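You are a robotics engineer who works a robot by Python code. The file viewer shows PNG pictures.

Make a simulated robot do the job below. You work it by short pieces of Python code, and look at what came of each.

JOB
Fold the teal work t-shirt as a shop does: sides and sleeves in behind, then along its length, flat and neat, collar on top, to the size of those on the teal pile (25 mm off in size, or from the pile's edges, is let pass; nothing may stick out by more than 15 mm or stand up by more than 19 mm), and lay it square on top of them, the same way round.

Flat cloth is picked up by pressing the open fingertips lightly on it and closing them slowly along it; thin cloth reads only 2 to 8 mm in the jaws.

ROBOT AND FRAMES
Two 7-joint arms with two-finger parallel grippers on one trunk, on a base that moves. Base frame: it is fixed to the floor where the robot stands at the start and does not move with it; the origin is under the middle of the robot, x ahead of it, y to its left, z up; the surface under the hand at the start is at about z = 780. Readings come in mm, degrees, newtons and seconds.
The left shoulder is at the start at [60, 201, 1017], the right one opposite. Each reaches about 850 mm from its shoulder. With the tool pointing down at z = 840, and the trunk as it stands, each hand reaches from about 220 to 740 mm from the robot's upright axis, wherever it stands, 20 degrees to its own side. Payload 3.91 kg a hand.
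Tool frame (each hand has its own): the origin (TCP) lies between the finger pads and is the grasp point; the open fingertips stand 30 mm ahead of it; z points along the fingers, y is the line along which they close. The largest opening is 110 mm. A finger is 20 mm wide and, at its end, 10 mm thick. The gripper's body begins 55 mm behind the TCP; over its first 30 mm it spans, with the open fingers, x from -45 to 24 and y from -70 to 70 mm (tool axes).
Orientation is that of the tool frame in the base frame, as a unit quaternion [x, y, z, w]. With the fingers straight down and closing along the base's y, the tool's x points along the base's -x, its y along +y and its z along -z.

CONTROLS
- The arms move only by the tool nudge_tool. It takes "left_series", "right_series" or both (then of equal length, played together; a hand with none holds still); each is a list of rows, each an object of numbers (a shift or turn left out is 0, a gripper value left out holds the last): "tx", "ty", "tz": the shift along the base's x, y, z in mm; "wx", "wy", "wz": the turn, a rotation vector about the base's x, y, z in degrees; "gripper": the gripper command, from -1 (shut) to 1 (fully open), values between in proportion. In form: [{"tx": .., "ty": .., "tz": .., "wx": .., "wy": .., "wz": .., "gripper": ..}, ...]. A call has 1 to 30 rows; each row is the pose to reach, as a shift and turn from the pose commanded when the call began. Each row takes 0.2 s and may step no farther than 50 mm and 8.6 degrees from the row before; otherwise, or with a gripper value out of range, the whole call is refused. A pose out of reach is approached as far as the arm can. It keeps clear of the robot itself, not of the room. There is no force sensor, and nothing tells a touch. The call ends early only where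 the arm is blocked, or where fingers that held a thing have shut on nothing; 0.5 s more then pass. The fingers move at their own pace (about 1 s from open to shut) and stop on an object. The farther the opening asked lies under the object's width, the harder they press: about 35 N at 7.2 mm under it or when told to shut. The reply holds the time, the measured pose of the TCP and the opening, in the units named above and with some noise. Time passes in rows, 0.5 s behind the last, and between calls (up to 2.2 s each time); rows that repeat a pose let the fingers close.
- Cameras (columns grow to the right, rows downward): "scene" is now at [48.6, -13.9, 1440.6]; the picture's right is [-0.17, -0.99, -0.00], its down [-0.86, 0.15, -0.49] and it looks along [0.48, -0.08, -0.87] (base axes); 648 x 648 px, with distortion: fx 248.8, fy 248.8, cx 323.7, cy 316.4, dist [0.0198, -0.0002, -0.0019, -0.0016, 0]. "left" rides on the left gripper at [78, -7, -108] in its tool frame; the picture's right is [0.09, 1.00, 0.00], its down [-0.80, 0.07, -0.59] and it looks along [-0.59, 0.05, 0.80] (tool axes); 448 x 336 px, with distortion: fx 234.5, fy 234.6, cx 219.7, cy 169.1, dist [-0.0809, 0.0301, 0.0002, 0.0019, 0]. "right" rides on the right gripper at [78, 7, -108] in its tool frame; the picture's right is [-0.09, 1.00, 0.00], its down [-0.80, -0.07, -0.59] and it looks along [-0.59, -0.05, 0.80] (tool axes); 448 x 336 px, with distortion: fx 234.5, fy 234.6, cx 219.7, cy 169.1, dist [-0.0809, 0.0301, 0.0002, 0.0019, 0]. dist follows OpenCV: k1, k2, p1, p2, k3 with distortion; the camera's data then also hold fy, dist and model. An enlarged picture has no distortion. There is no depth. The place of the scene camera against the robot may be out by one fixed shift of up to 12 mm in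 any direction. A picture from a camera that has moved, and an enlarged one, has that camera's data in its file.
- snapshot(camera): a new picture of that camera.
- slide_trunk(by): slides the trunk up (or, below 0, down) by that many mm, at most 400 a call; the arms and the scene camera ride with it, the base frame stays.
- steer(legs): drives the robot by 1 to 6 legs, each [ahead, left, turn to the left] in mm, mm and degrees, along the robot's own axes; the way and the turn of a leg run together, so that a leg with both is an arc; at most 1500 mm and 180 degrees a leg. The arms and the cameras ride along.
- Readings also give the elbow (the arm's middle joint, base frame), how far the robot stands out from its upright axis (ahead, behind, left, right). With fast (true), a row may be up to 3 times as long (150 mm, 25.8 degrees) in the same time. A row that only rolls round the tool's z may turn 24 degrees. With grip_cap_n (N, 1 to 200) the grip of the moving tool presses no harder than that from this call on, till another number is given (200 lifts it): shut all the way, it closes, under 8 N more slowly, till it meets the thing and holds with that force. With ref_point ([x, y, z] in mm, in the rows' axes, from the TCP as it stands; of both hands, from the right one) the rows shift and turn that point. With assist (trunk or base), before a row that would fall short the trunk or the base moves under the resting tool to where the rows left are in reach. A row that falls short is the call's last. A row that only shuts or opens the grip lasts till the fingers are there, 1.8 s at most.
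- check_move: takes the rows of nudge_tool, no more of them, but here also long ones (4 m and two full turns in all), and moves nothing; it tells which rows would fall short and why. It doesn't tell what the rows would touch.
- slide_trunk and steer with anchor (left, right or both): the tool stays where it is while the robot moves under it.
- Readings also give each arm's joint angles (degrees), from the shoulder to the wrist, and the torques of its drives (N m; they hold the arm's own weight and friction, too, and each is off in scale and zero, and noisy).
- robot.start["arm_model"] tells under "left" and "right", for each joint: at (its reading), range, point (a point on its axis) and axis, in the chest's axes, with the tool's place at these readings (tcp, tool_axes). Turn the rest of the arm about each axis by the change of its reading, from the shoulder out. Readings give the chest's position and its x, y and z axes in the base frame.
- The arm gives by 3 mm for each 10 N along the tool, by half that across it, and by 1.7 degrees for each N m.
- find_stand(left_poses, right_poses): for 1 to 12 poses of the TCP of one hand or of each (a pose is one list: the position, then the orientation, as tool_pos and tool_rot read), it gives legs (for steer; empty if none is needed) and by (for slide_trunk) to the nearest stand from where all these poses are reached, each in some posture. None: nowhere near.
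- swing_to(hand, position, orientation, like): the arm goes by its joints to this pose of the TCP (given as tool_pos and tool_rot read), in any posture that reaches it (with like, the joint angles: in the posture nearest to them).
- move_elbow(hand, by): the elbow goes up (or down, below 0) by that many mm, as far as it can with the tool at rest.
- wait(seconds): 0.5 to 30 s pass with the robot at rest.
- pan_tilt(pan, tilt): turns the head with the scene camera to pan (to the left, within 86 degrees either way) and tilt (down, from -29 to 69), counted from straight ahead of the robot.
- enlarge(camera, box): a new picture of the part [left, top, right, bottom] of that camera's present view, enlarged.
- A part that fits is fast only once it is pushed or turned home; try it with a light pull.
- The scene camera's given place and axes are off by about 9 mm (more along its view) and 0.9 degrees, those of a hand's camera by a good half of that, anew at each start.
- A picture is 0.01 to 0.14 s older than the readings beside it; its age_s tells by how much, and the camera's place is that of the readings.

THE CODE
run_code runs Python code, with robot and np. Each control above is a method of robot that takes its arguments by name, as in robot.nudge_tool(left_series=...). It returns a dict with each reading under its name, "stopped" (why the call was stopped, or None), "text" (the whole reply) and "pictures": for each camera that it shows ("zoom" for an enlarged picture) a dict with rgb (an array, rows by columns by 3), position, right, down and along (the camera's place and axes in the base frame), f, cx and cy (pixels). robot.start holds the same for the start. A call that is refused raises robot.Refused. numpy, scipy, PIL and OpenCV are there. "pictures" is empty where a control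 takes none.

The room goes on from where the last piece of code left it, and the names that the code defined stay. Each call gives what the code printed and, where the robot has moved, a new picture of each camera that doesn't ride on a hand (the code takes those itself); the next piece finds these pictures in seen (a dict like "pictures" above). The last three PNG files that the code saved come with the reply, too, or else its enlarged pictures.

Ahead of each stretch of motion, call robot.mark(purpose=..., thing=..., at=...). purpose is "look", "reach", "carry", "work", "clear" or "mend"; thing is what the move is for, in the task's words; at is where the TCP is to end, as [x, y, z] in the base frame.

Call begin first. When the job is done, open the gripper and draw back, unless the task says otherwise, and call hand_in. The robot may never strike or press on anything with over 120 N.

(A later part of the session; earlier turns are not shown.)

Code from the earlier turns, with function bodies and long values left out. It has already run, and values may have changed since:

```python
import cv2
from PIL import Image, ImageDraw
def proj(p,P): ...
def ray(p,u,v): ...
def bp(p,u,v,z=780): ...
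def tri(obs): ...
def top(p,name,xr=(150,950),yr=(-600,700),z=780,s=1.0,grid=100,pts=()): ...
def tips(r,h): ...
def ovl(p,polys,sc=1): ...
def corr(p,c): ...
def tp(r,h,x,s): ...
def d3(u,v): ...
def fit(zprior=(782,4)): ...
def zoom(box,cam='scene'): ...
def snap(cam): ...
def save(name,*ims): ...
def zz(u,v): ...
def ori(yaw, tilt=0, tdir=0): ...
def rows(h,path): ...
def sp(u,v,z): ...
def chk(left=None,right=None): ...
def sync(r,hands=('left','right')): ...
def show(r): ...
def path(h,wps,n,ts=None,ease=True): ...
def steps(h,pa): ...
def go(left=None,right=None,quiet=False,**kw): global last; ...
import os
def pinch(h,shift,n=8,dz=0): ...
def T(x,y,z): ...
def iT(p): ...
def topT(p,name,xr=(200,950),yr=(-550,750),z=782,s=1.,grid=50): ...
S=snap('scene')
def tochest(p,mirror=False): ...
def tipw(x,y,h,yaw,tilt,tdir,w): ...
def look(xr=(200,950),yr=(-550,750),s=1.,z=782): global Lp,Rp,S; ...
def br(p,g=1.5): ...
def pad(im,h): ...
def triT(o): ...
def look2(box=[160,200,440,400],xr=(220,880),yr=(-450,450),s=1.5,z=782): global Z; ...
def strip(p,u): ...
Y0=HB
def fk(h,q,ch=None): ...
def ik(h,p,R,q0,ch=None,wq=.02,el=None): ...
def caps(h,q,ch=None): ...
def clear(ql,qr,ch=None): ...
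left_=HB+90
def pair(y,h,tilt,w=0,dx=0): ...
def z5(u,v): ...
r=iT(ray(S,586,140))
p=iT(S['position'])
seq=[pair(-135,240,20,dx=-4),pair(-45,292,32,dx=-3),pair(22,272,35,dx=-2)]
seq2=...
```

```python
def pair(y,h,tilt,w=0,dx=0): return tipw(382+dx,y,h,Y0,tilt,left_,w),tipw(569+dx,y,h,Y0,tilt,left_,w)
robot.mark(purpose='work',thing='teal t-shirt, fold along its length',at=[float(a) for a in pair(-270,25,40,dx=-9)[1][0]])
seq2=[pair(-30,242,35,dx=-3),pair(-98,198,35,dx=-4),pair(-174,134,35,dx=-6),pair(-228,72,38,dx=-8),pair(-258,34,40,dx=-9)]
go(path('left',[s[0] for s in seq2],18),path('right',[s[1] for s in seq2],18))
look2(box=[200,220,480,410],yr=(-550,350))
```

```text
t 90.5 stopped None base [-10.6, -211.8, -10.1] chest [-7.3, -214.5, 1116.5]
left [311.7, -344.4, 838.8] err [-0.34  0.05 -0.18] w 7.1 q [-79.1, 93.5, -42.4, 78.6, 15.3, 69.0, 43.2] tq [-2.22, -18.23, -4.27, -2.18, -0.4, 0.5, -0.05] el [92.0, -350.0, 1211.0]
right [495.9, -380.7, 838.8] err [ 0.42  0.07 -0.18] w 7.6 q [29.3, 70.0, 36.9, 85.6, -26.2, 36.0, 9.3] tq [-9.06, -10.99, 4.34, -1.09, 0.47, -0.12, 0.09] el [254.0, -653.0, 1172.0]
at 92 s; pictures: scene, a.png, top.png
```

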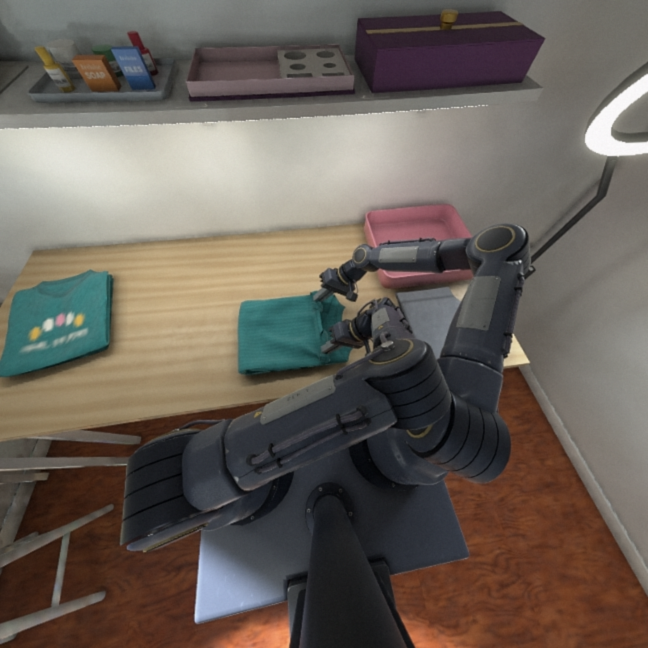

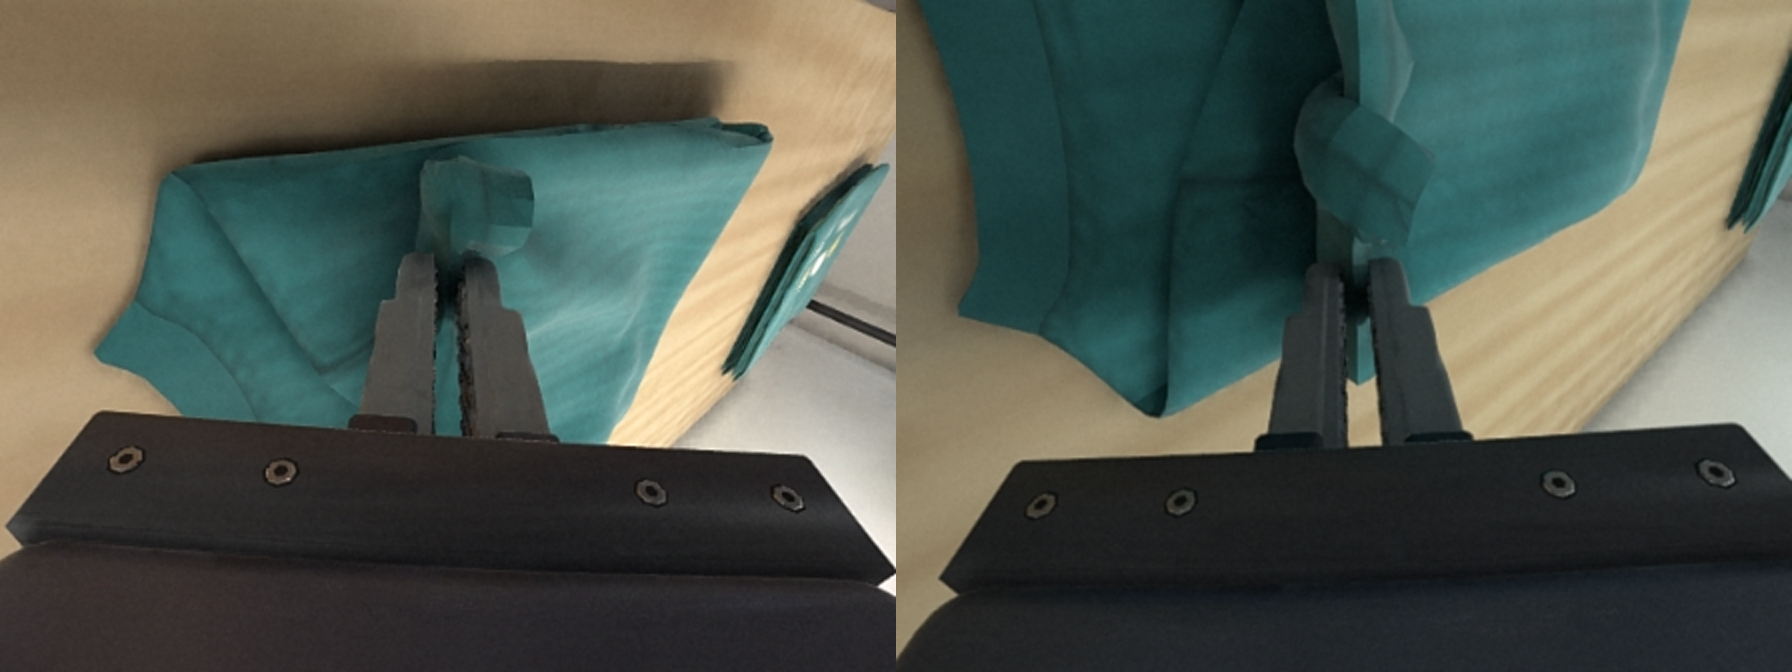

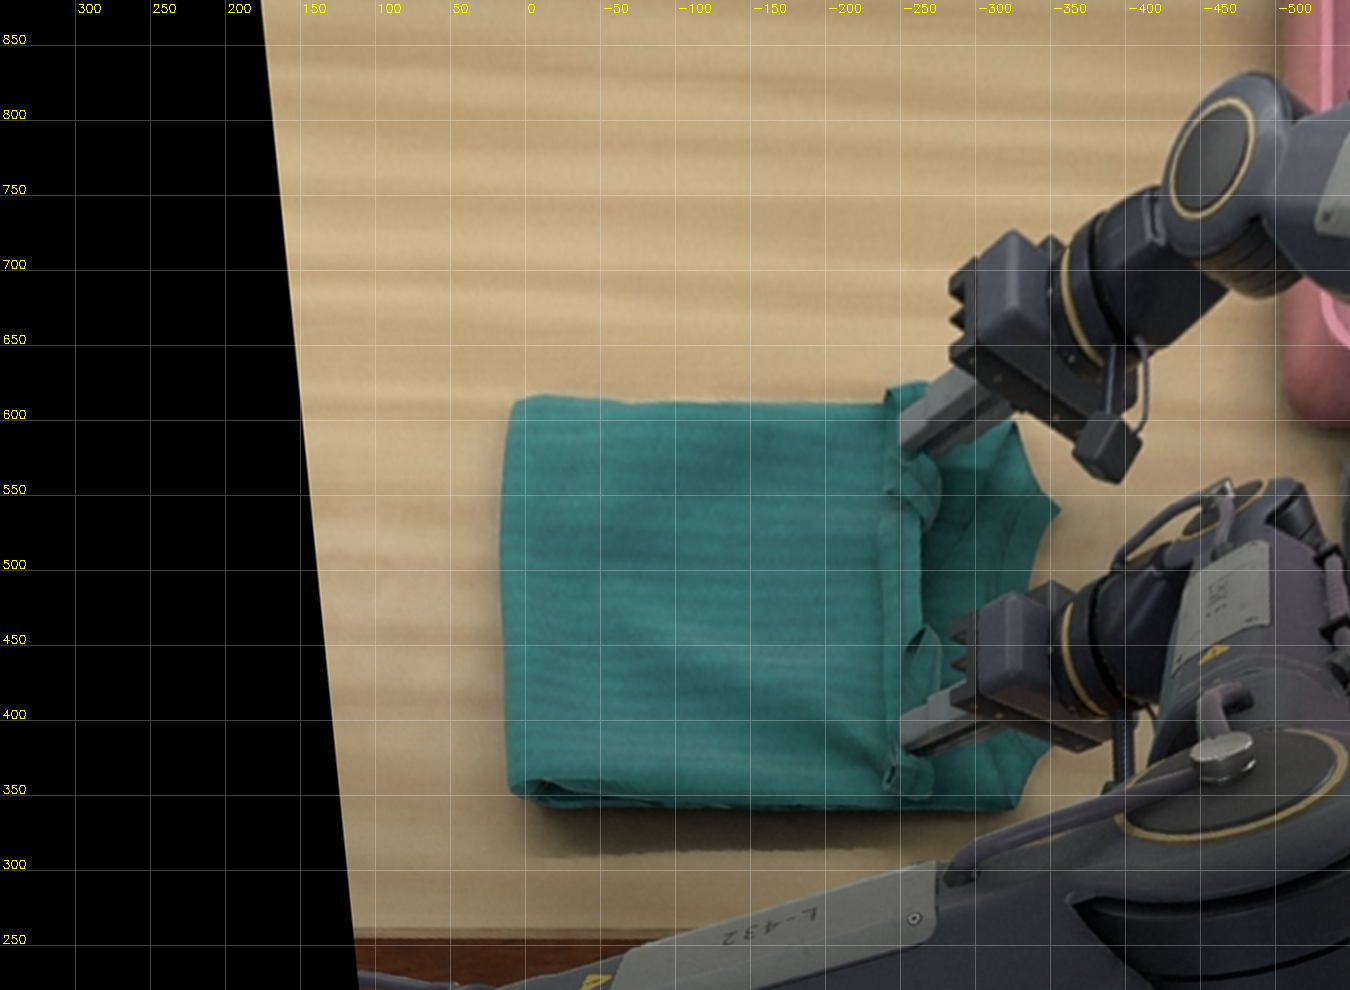

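```python
Za=zoom([228,280,338,390]);Zd=zoom([220,40,400,220],'left');Zc=zoom([200,0,400,170],'right')
save('a.png',br(Za),pad(cv2.resize(br(Zd,1.3),None,fx=1.9,fy=1.9,interpolation=cv2.INTER_CUBIC),648))
save('b.png',cv2.resize(br(Zc,1.5),None,fx=2,fy=2,interpolation=cv2.INTER_CUBIC))
```

```text
at 94 s; pictures: a.png, b.png
```

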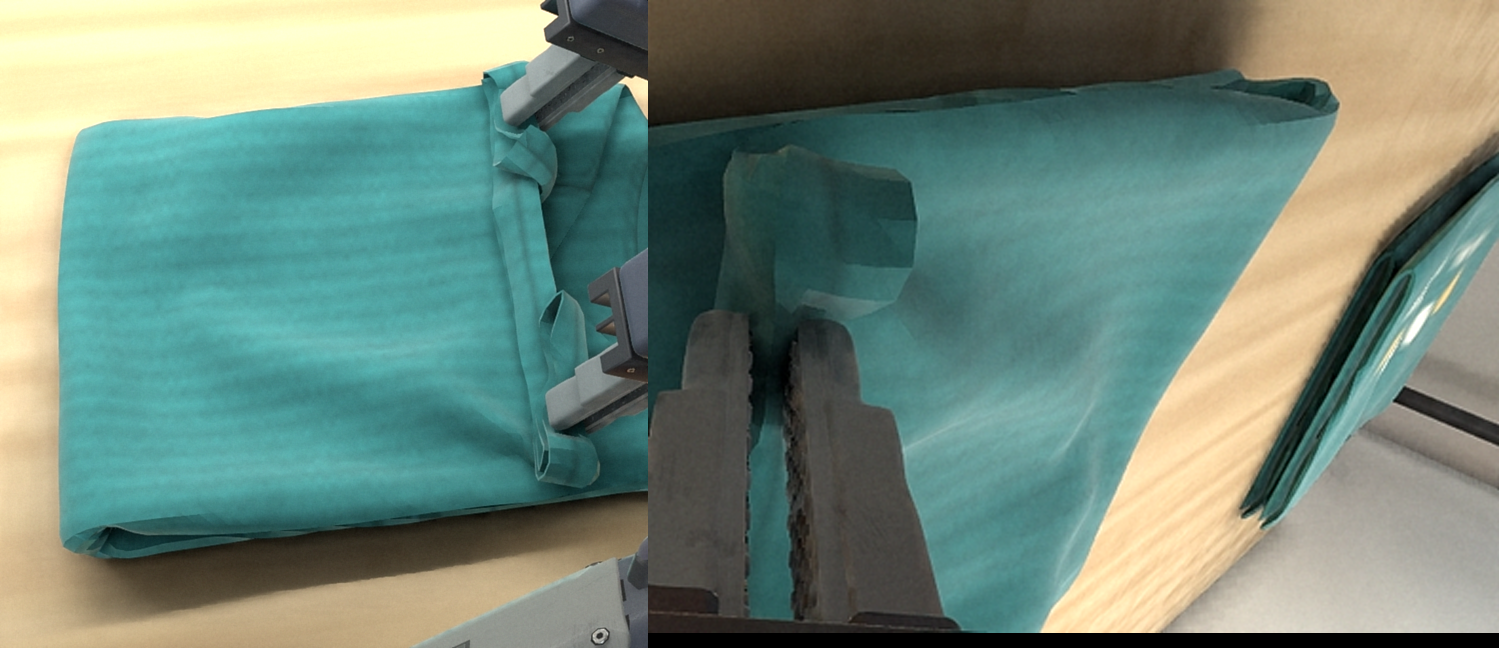

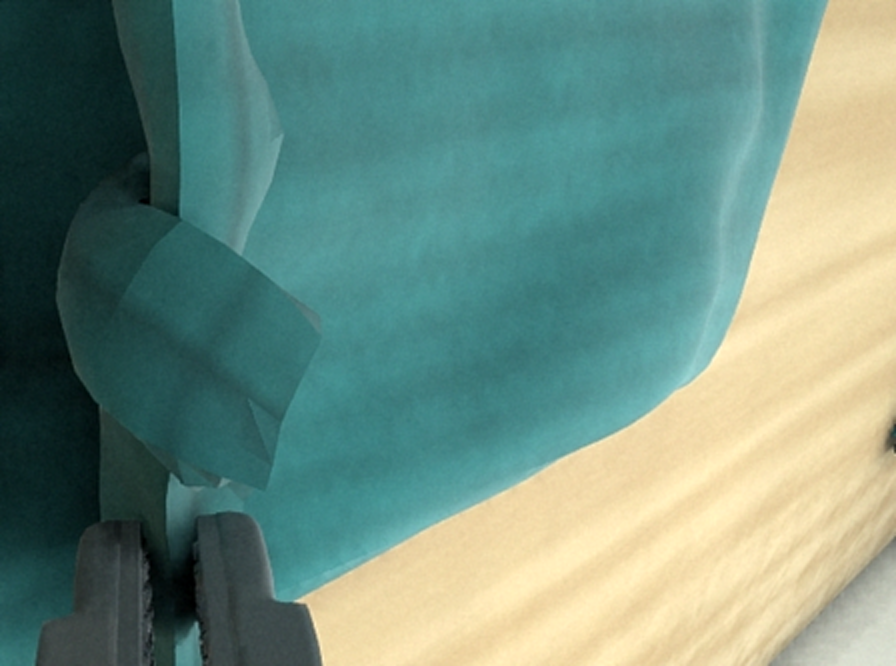

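```python
def enh(im,s1=2.5,s2=25,g=9):
    f=im.astype(np.float32)[...,1];a=cv2.GaussianBlur(f,(0,0),sigmaX=s1*2.5,sigmaY=s1*.7)-cv2.GaussianBlur(f,(0,0),s2)
    return np.repeat(np.clip(128+a*g,0,255).astype(np.uint8)[...,None],3,2)
a=topT(Za,None,(320,640),(-300,40),800,2.5)
save('a.png',np.clip(a*1.4,0,255).astype(np.uint8),enh(a,2.5,12,22))
print('nose near',triT([(Za,62,540),(Zd,(1338-648)/1.9,105/1.9)]))
print([iT(bp(Za,u,v,800)).round(0) for u,v in[(62,535),(58,330),(78,132)]])
```

```text
nose near (array([344.1,   0. , 817.2]), [array([-0.1, -1.7]), array([ 0.2, -1.4])])
[array([352.,   5., 800.]), array([469.,  10., 800.]), array([598.,   2., 800.])]
at 94 s; pictures: a.png
```

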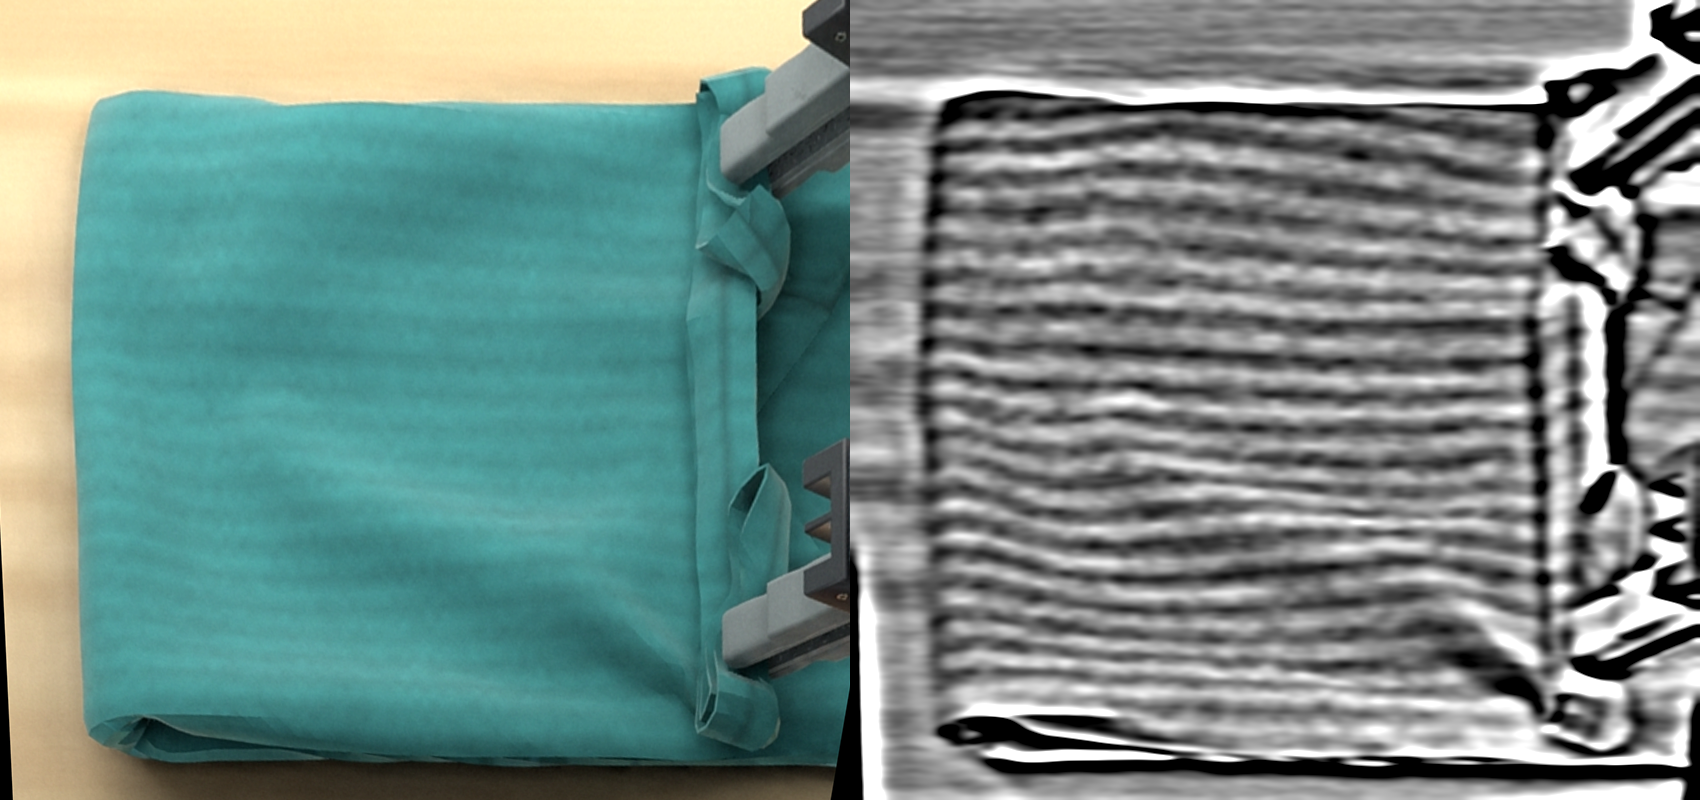

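```python
def zavg(box,cam='scene',n=5):
    ps=[zoom(box,cam) for _ in range(n)];p=dict(ps[len(ps)//2]);p['rgb']=np.mean([q['rgb'].astype(np.float32) for q in ps],0);return p
def hp(im,s1,s2):
    g=np.log(im[...,1].astype(np.float32)+5);return cv2.GaussianBlur(g,(0,0),s1)-cv2.GaussianBlur(g,(0,0),s2)
def sweep(ps,xr,yr,zs,win=7,s1=1.0,s2=4.):
    C=[]
    for z in zs:
        I=[topT(p,None,xr,yr,z,1.) for p in ps]
        M=[cv2.erode(((i[...,1]>1.25*i[...,0])&(i[...,1]>15)).astype(np.uint8),np.ones((9,9)))for i in I]
        H=[np.clip(hp(i,s1,s2),-.03,.03) for i in I];G=lambda a:cv2.GaussianBlur(a.astype(np.float32),(0,0),win)
        c=0;w=0
        for a in range(len(ps)):
            for b in range(a):
                m=M[a]*M[b];n=G(H[a]*H[b]*m)/np.sqrt(G(H[a]**2*m)*G(H[b]**2*m)+1e-14);ww=(G(m)>.5);c=c+n*ww;w=w+ww
        C.append(np.where(w>0,c/np.maximum(w,1),-1))
    C=np.array(C);return np.array(zs)[C.argmax(0)],C.max(0)
def showH(Hh,Cc,xr,yr,name,lo,hi,th=.35,s=2.5):
    im=cv2.applyColorMap(np.clip((Hh-lo)/(hi-lo)*255,0,255).astype(np.uint8),cv2.COLORMAP_TURBO)[...,::-1].copy();im[Cc<th]=40
    im=cv2.resize(im,None,fx=s,fy=s,interpolation=cv2.INTER_NEAREST)
    for i in range(15,Hh.shape[0],25):
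        for j in range(15,Hh.shape[1],25):
            if Cc[i,j]>=th: cv2.putText(im,'%d'%(Hh[i,j]-780),(int(j*s)-8,int(i*s)+4),0,.45,(0,0,0),1,cv2.LINE_AA)
    for i in range(15,Hh.shape[0],50): cv2.putText(im,str(xr[1]-i),(0,int(i*s)+4),0,.35,(255,255,255),1)
    for j in range(15,Hh.shape[1],50): cv2.putText(im,str(yr[1]-j),(int(j*s)-10,10),0,.35,(255,255,255),1)
    Image.fromarray(im).save(name);return im
Sa_=zavg([228,280,338,390]);La_=zavg([220,50,400,230],'left');Ra_=zavg([230,0,410,170],'right')
xr,yr=(320,630),(-280,30)
Hh,Cc=sweep([Sa_,La_,Ra_],xr,yr,np.arange(785,845,1.));showH(Hh,Cc,xr,yr,'h.png',790,835);print(np.percentile(Cc,[25,50,75,90]))
```

```text
code51:5: RuntimeWarning: invalid value encountered in log
  g=np.log(im[...,1].astype(np.float32)+5);return cv2.GaussianBlur(g,(0,0),s1)-cv2.GaussianBlur(g,(0,0),s2)
[nan nan nan nan]
at 94 s; pictures: h.png
```

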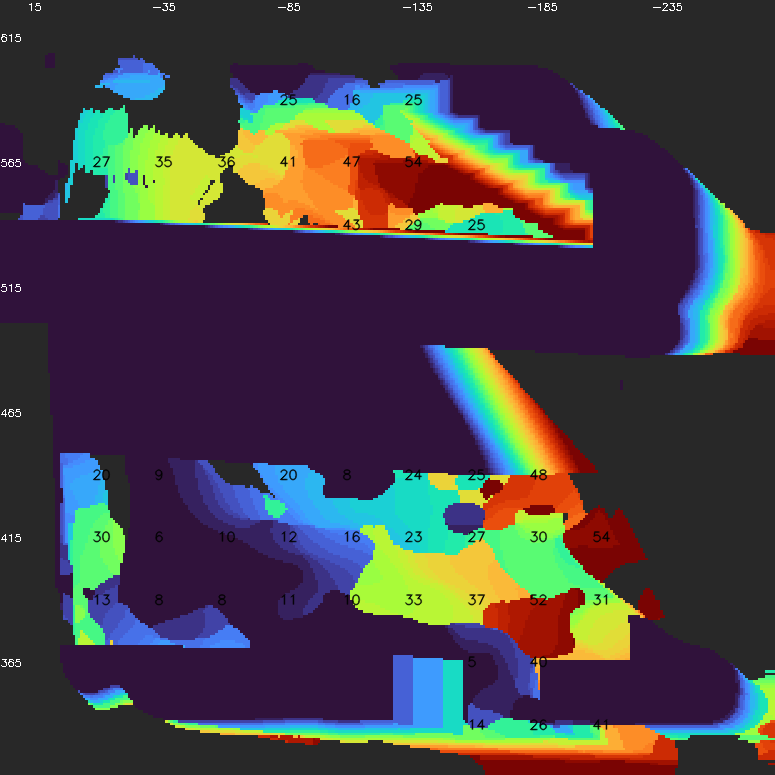

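```python
def hp(im,s1,s2):
    g=np.log(np.clip(im[...,1].astype(np.float32),0,255)+5);return cv2.GaussianBlur(g,(0,0),s1)-cv2.GaussianBlur(g,(0,0),s2)
Hh,Cc=sweep([Sa_,La_,Ra_],xr,yr,np.arange(785,845,1.));showH(Hh,Cc,xr,yr,'h.png',790,835);print(np.percentile(Cc,[25,50,75,90]))
save('a.png',*[cv2.resize(np.clip(128+hp(topT(p,None,xr,yr,808,1.),1.2,6)*5000,0,255).astype(np.uint8),None,fx=1.8,fy=1.8) for p in(Sa_,La_,Ra_)])
```

```text
[-1.    0.47  0.66  0.75]
at 94 s; pictures: h.png, a.png
```

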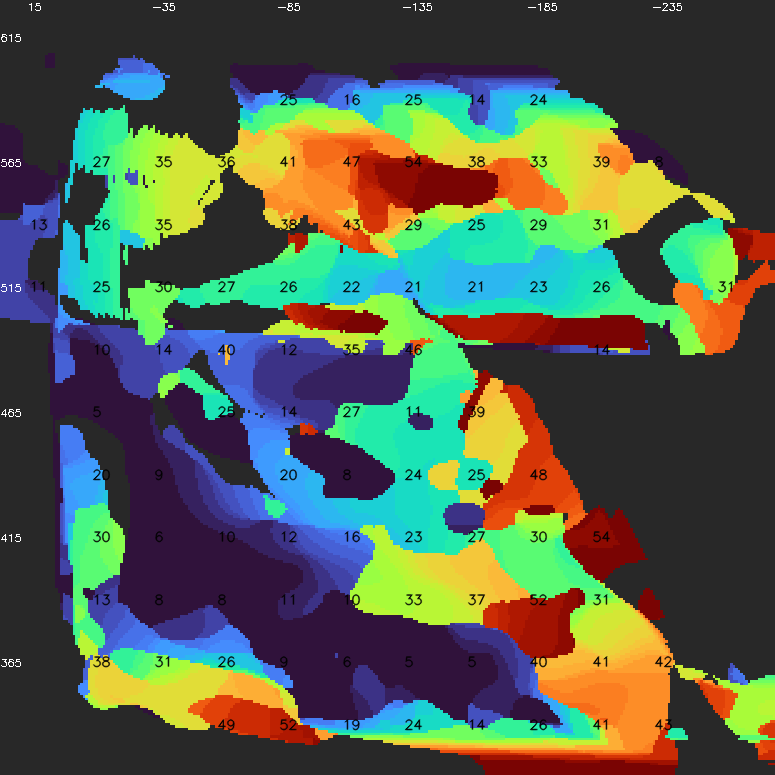

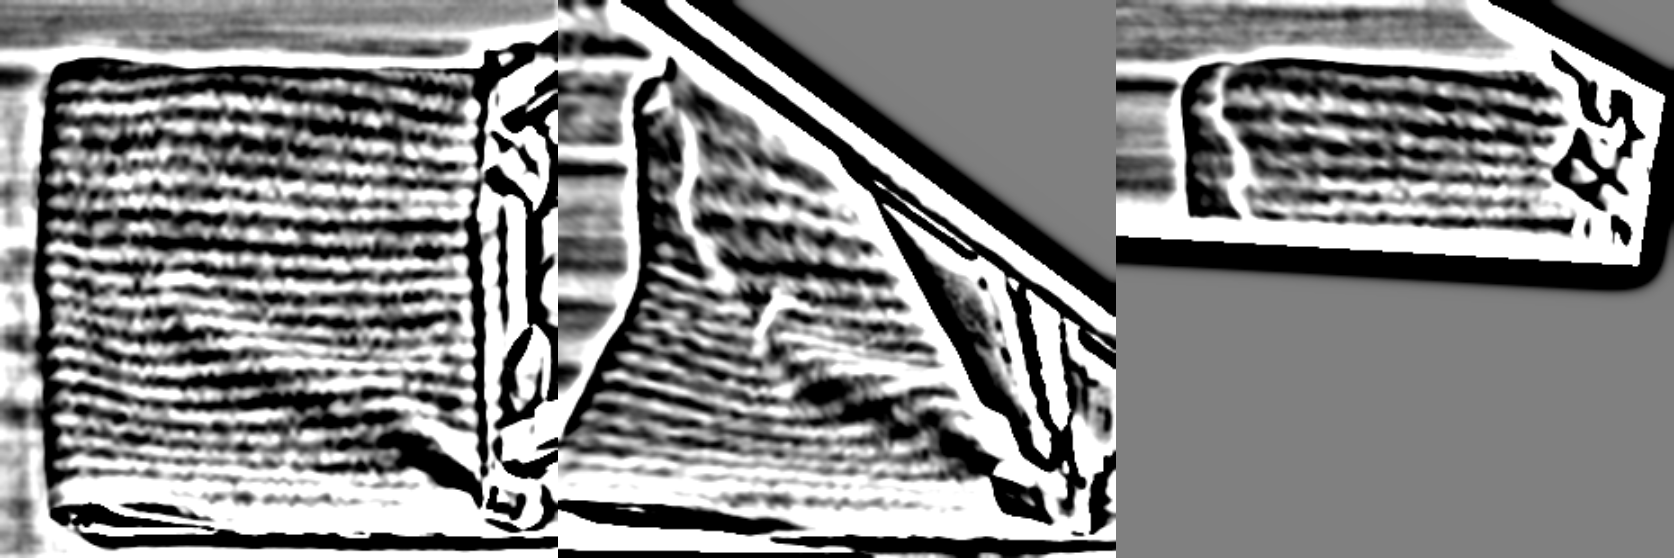

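```python
def pair(y,h,tilt,w=0,dx=0): return tipw(382.5+dx,y,h,Y0,tilt,left_,w),tipw(568.5+dx,y,h,Y0,tilt,left_,w)
seq=[pair(-190,150,36,dx=-7),pair(-90,255,35,dx=-4),pair(10,280,35,dx=-2),pair(100,215,35,dx=-1),pair(150,135,36,dx=0)]
seq2=[pair(60,110,36,dx=-2),pair(-200,98,38,dx=-7),pair(-248,56,40,dx=-8),pair(-268,28,40,dx=-9)]
t=robot.check_move(left_series=rows('left',[s[0] for s in seq+seq2]),right_series=rows('right',[s[1] for s in seq+seq2]))['text'];print(t)
if 'every row' in t:
    robot.mark(purpose='mend',thing='teal t-shirt, flaps bunched under the hem half',at=[float(a) for a in seq[-1][1][0]])
    go(path('left',[s[0] for s in seq],22),path('right',[s[1] for s in seq],22))
    look2(box=[200,220,480,410],yr=(-550,350))
```

```text
every row is in reach
t 99.6 stopped None base [-10.6, -211.8, -10.1] chest [-6.6, -212.1, 1117.3]
left [401.7, 56.6, 942.0] err [0.77 1.05 0.73] w 7.1 q [-48.2, 57.3, -66.3, 126.6, -16.9, 19.3, 13.4] tq [-3.75, -9.65, -3.25, -2.14, -0.2, 0.25, -0.05] el [248.0, -193.0, 1362.0]
right [583.8, 19.3, 941.3] err [ 0.42 -0.12  0.03] w 7.6 q [-32.0, 93.0, 32.4, 26.5, -23.8, 53.7, 41.6] tq [-8.77, -15.09, 2.1, -3.34, 0.45, -0.36, 0.03] el [327.0, -301.0, 1162.0]
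at 100 s; pictures: scene, a.png, top.png
```

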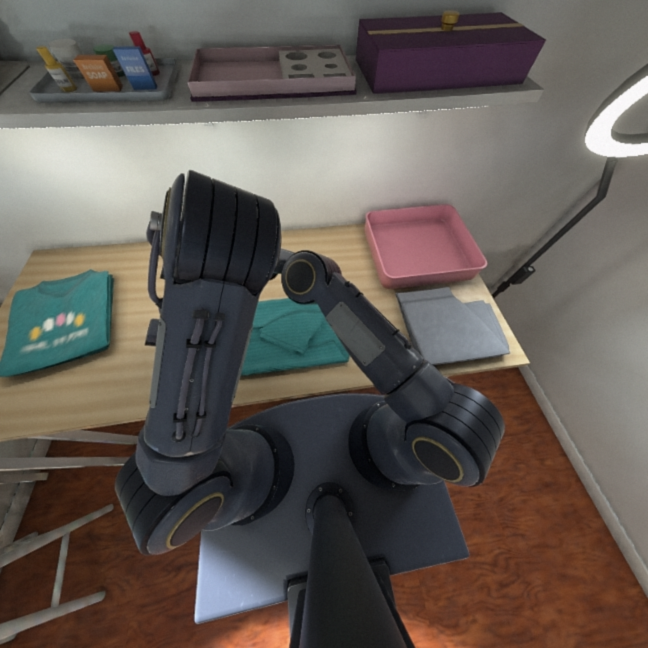

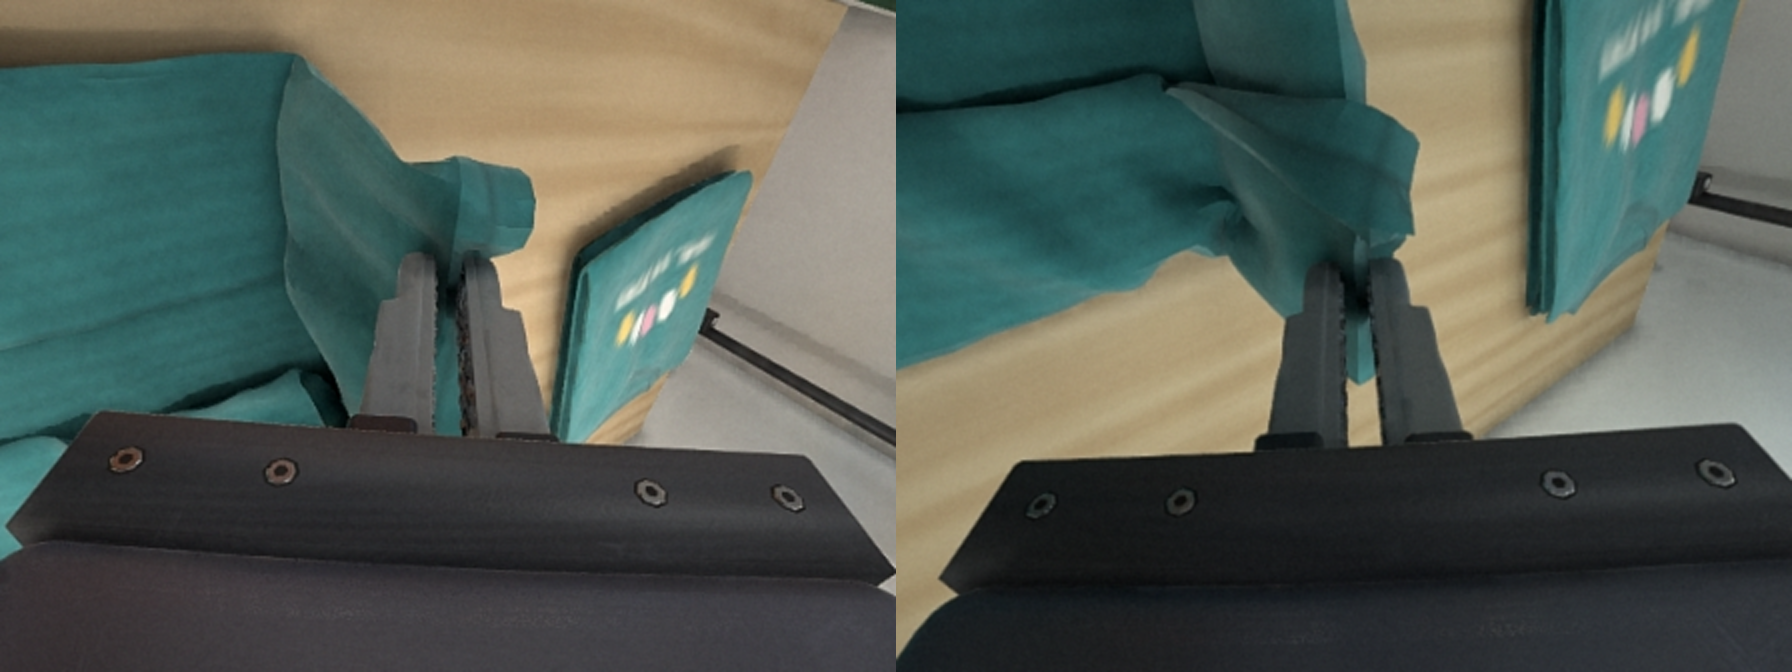

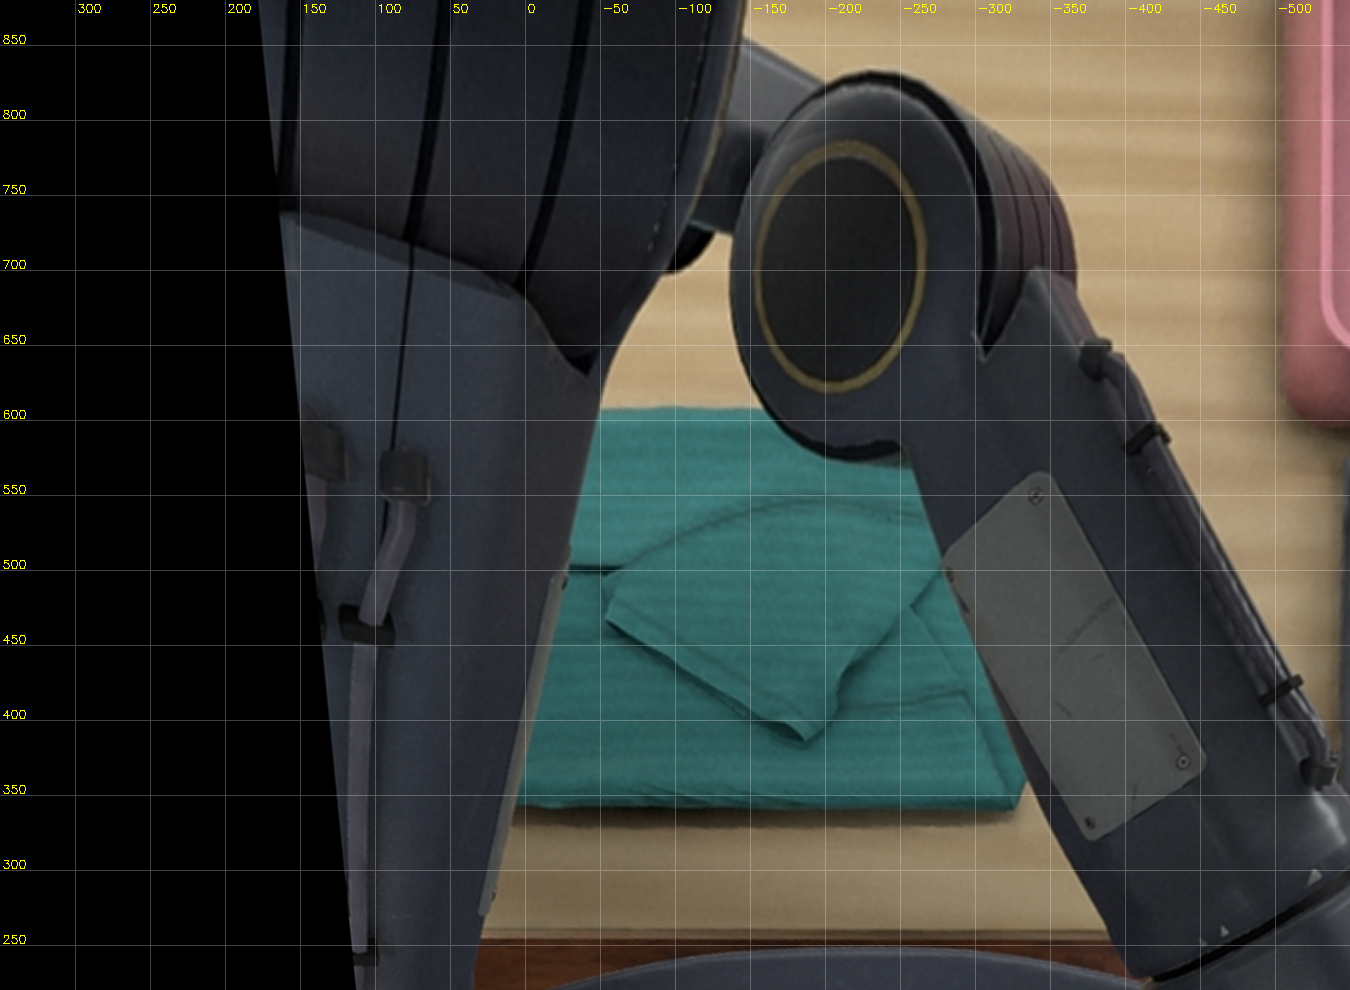

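```python
seq2=[pair(90,116,36,dx=-1),pair(0,100,36,dx=-3),pair(-190,90,38,dx=-7),pair(-240,56,40,dx=-8),pair(-262,30,40,dx=-9)]
robot.mark(purpose='work',thing='teal t-shirt, fold along its length',at=[float(a) for a in seq2[-1][1][0]])
go(path('left',[s[0] for s in seq2],24),path('right',[s[1] for s in seq2],24))
look()
Za=zavg([228,280,338,390]);a=topT(Za,None,(320,640),(-370,40),800,2.2)
save('b.png',np.clip(a*1.4,0,255).astype(np.uint8),enh(a,2.2,11,22));os.remove('top.png')
```

```text
t 106.2 stopped None base [-10.6, -211.8, -10.1] chest [-7.3, -214.6, 1116.9]
left [312.1, -348.0, 834.9] err [ 0.35  0.47 -0.08] w 7.1 q [-75.2, 91.5, -36.2, 77.3, 7.4, 68.4, 49.0] tq [-2.19, -18.66, -3.52, -2.3, -0.41, 0.62, -0.03] el [116.0, -345.0, 1221.0]
right [494.2, -384.2, 835.7] err [-0.01  0.4   0.72] w 7.6 q [30.7, 70.9, 38.4, 85.6, -29.1, 36.7, 10.9] tq [-9.01, -11.06, 4.55, -0.98, 0.5, -0.12, 0.06] el [251.0, -658.0, 1165.0]
at 106 s; pictures: scene, a.png, b.png
```

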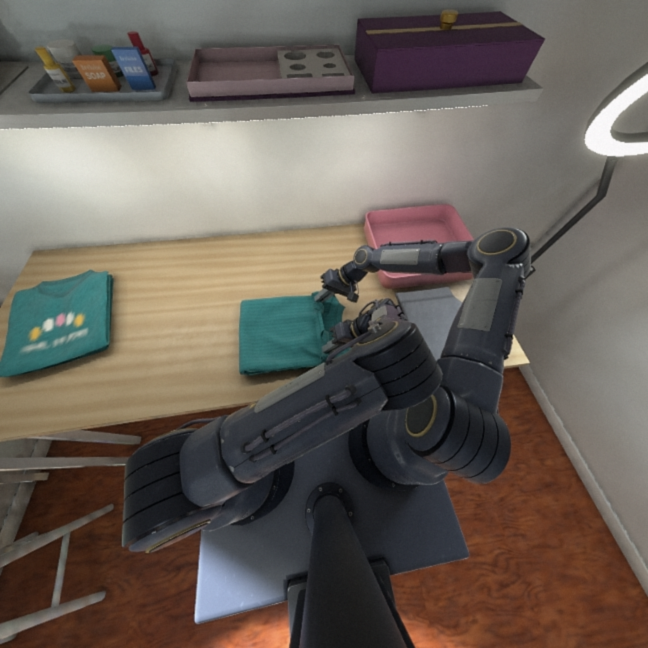

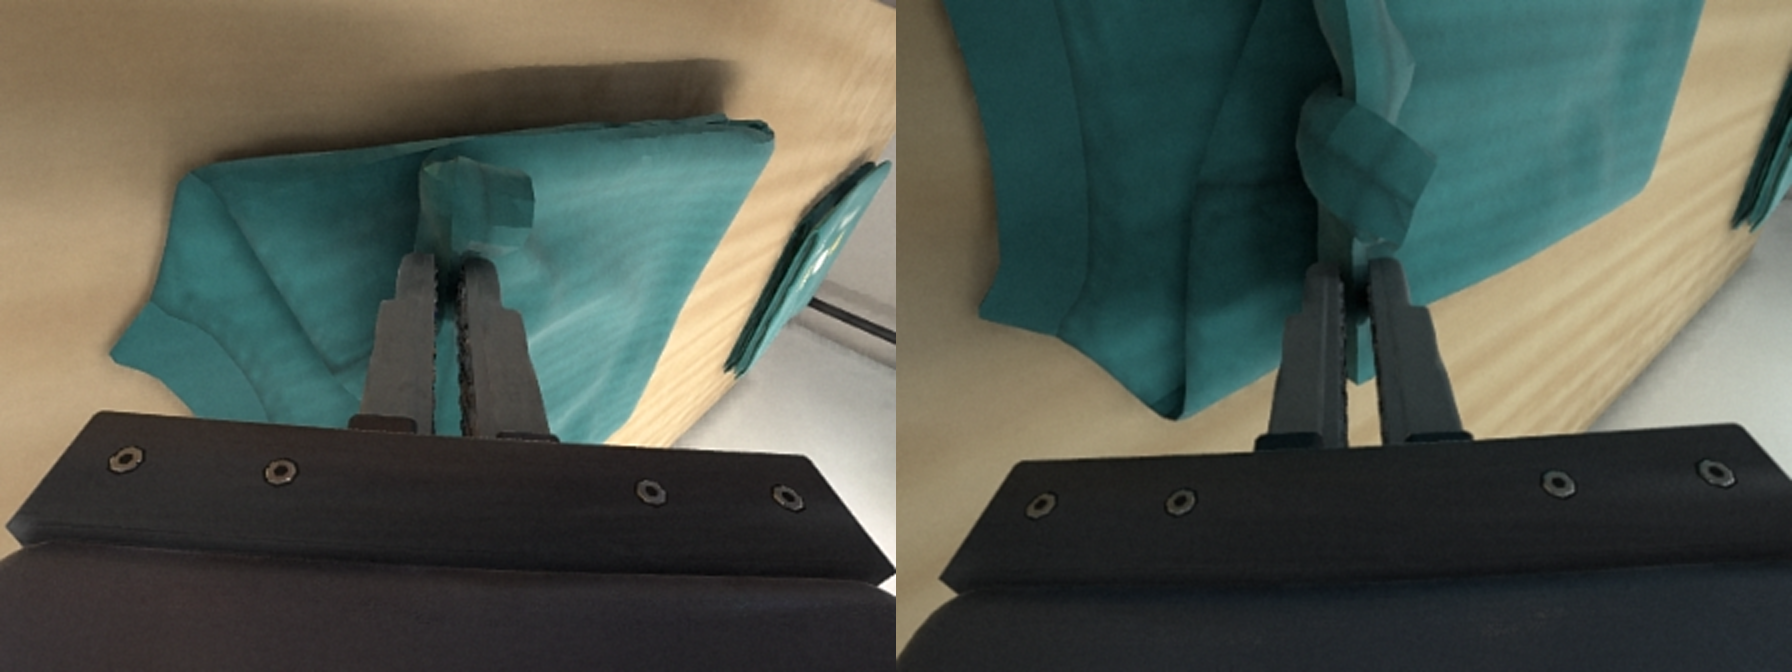

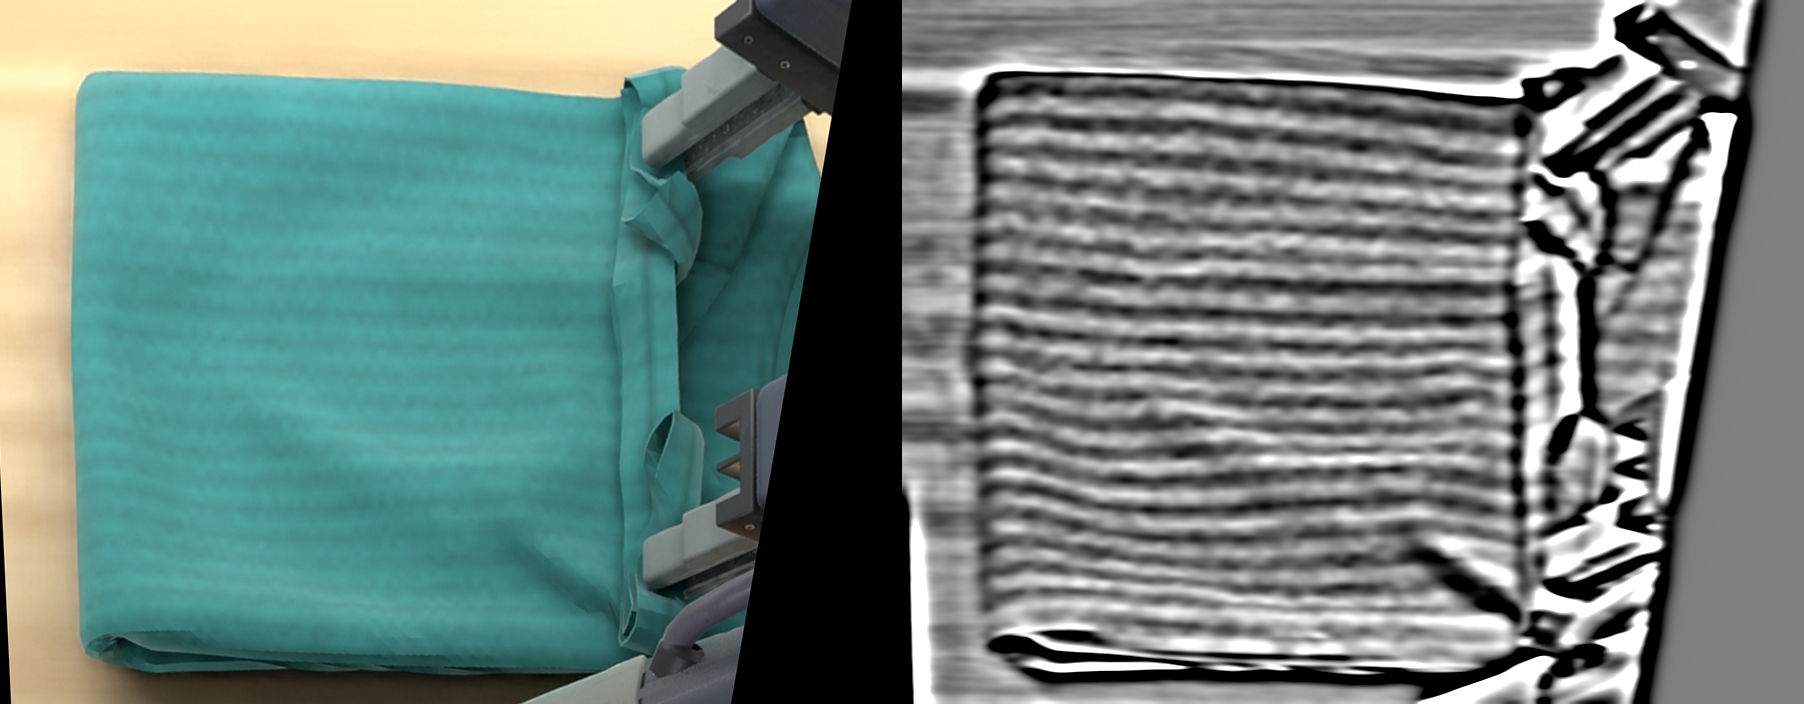

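```python
def pair(y,h,tilt,w=0,dx=0,sq=0): return tipw(382.5+dx+sq,y,h,Y0,tilt,left_,w),tipw(568.5+dx-sq,y,h,Y0,tilt,left_,w)
seq=[pair(-263,28,22,34,dx=-9),pair(-260,25,6,52,dx=-9),pair(-295,22,0,46,dx=-9,sq=3),pair(-335,19,0,18,dx=-9,sq=4),pair(-345,58,0,18,dx=-9,sq=2)]
ts=[.2,.36,.58,.82,1]
pl=path('left',[s[0] for s in seq],22,ts=ts,ease=False);pr=path('right',[s[1] for s in seq],22,ts=ts,ease=False)
t=robot.check_move(left_series=rows('left',pl),right_series=rows('right',pr))['text'];print(t,steps('left',pl))
if 'every row' in t:
    robot.mark(purpose='clear',thing='teal t-shirt, hem',at=[float(a) for a in seq[-1][1][0]])
    go(pl,pr);look2(box=[228,270,368,400],xr=(280,680),yr=(-420,60),s=2.2,z=795)
```

```text
every row is in reach (np.float64(14.260969940913066), np.float64(4.545454545454546))
t 111.2 stopped None base [-10.6, -211.8, -10.1] chest [-7.1, -214.1, 1117.1]
left [302.4, -411.1, 870.3] err [1.06 0.26 0.3 ] w 17.9 q [-65.8, 69.7, -24.7, 94.0, 18.9, 36.8, 35.2] tq [-2.75, -16.01, -1.24, -3.87, 0.07, -0.06, -0.01] el [173.0, -276.0, 1327.0]
right [480.3, -446.6, 869.8] err [ 0.43  0.12 -0.2 ] w 18.6 q [2.3, 55.9, 11.1, 88.4, -42.5, 46.4, 37.9] tq [-9.33, -11.49, 2.57, -2.74, 0.1, 0.08, -0.01] el [276.0, -545.0, 1292.0]
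at 111 s; pictures: scene, a.png, top.png
```

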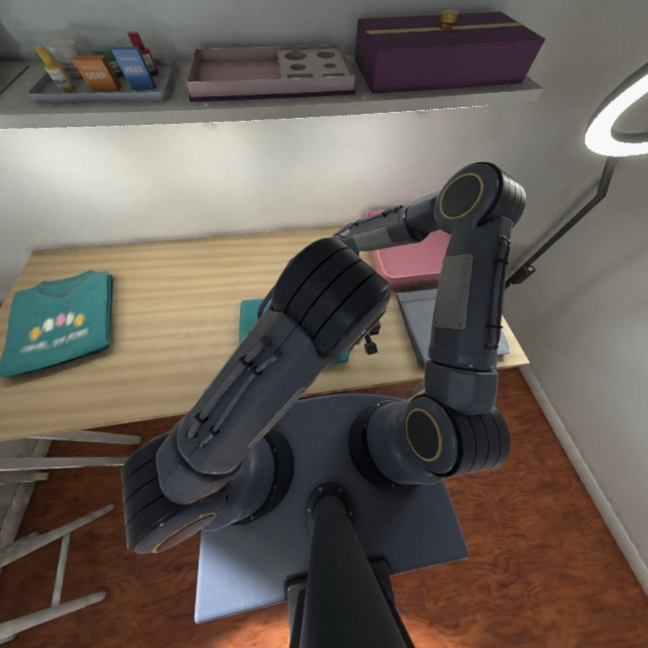

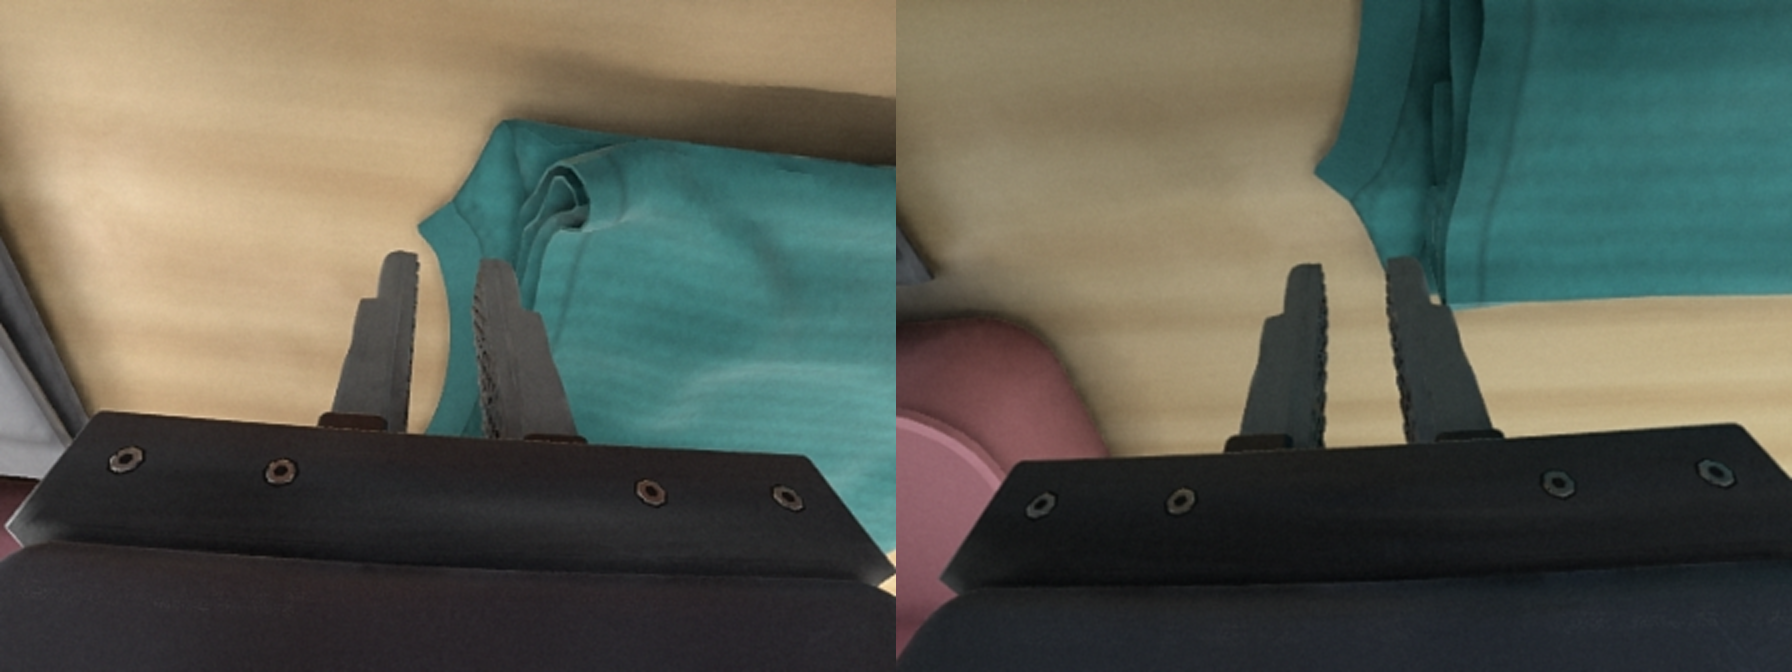

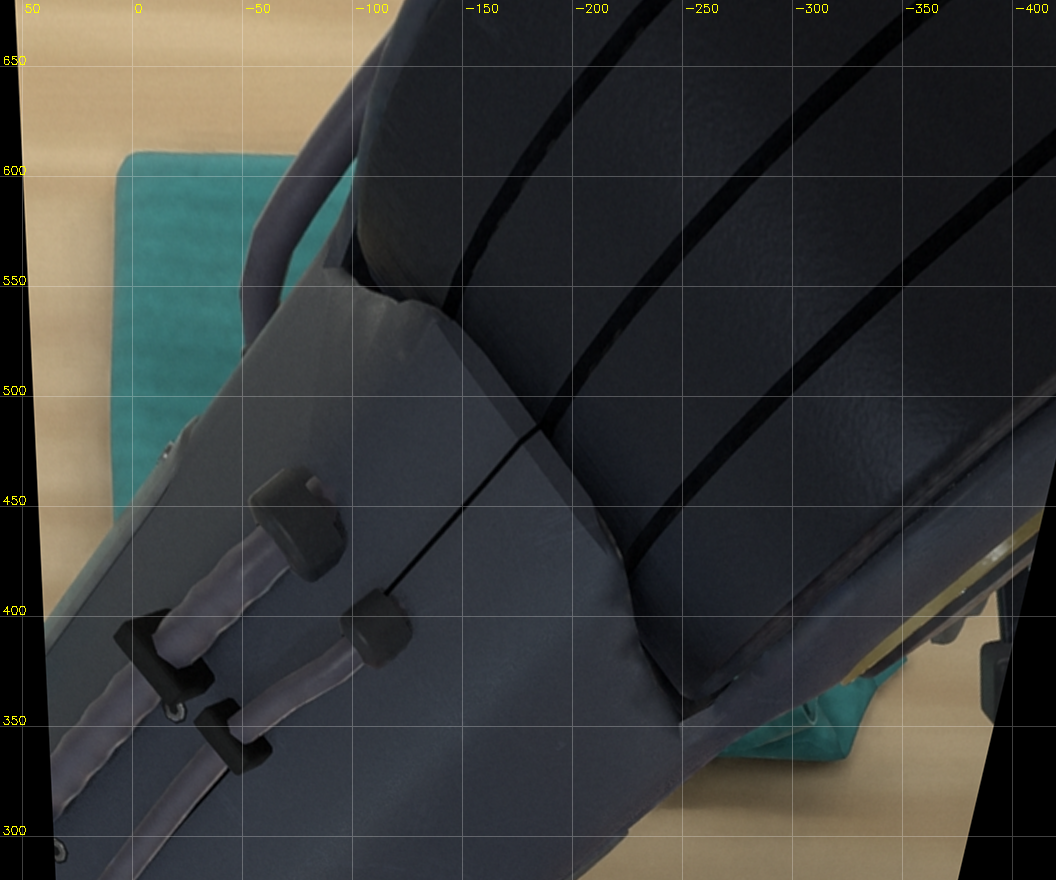

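```python
print('shN',iT(bp(Lp,503/2,121/2,787)),'colN',iT(bp(Lp,418/2,228/2,782)),'hemN',iT(bp(Lp,535/2,280/2,800)),'colF',iT(bp(Rp,(1314-896)/2,172/2,782)),'hemF',iT(bp(Rp,(1447-896)/2,303/2,802)),iT(bp(Rp,(1450-896)/2,240/2,798)))
c0=np.array([468.,-160.]);ROT=-88.4
def R2(a): a=np.radians(a);return np.array([[np.cos(a),-np.sin(a)],[np.sin(a),np.cos(a)]])
c1=np.array([257.5+(c0[1]+280),-200.])
mL=np.array([392.,-48.]);mR=np.array([548.,-218.]);yL0=Y0;yR0=78.8-ROT
def turn(s,h):
    c=c0+(c1-c0)*s;Rm=R2(ROT*s)
    return tipw(*(c+Rm@(mL-c0)),h,yL0+ROT*s,0,0,0),tipw(*(c+Rm@(mR-c0)),h,yR0+ROT*s,0,0,0)
print([iT(t[0]).round(0) for t in turn(1,5)])
seq=[turn(0,50),turn(0,5)]+[turn(s,5) for s in(.25,.5,.75,1)]+[turn(1,60)]
chk([tipw(385,-200,70,Y0,0,0,0)]+[s[0] for s in seq],[tipw(550,-290,70,80,0,0,0)]+[s[1] for s in seq])
```

```text
shN [ 336.19 -326.35  787.  ] colN [ 382.92 -354.83  782.  ] hemN [ 393.99 -304.99  800.  ] colF [ 538.16 -357.83  782.  ] hemF [ 591.38 -306.99  802.  ] [ 564.55 -306.31  798.  ]
[array([ 487., -121.,  817.]), array([ 322., -282.,  817.])]
every row is in reach
at 111 s; pictures: scene
```

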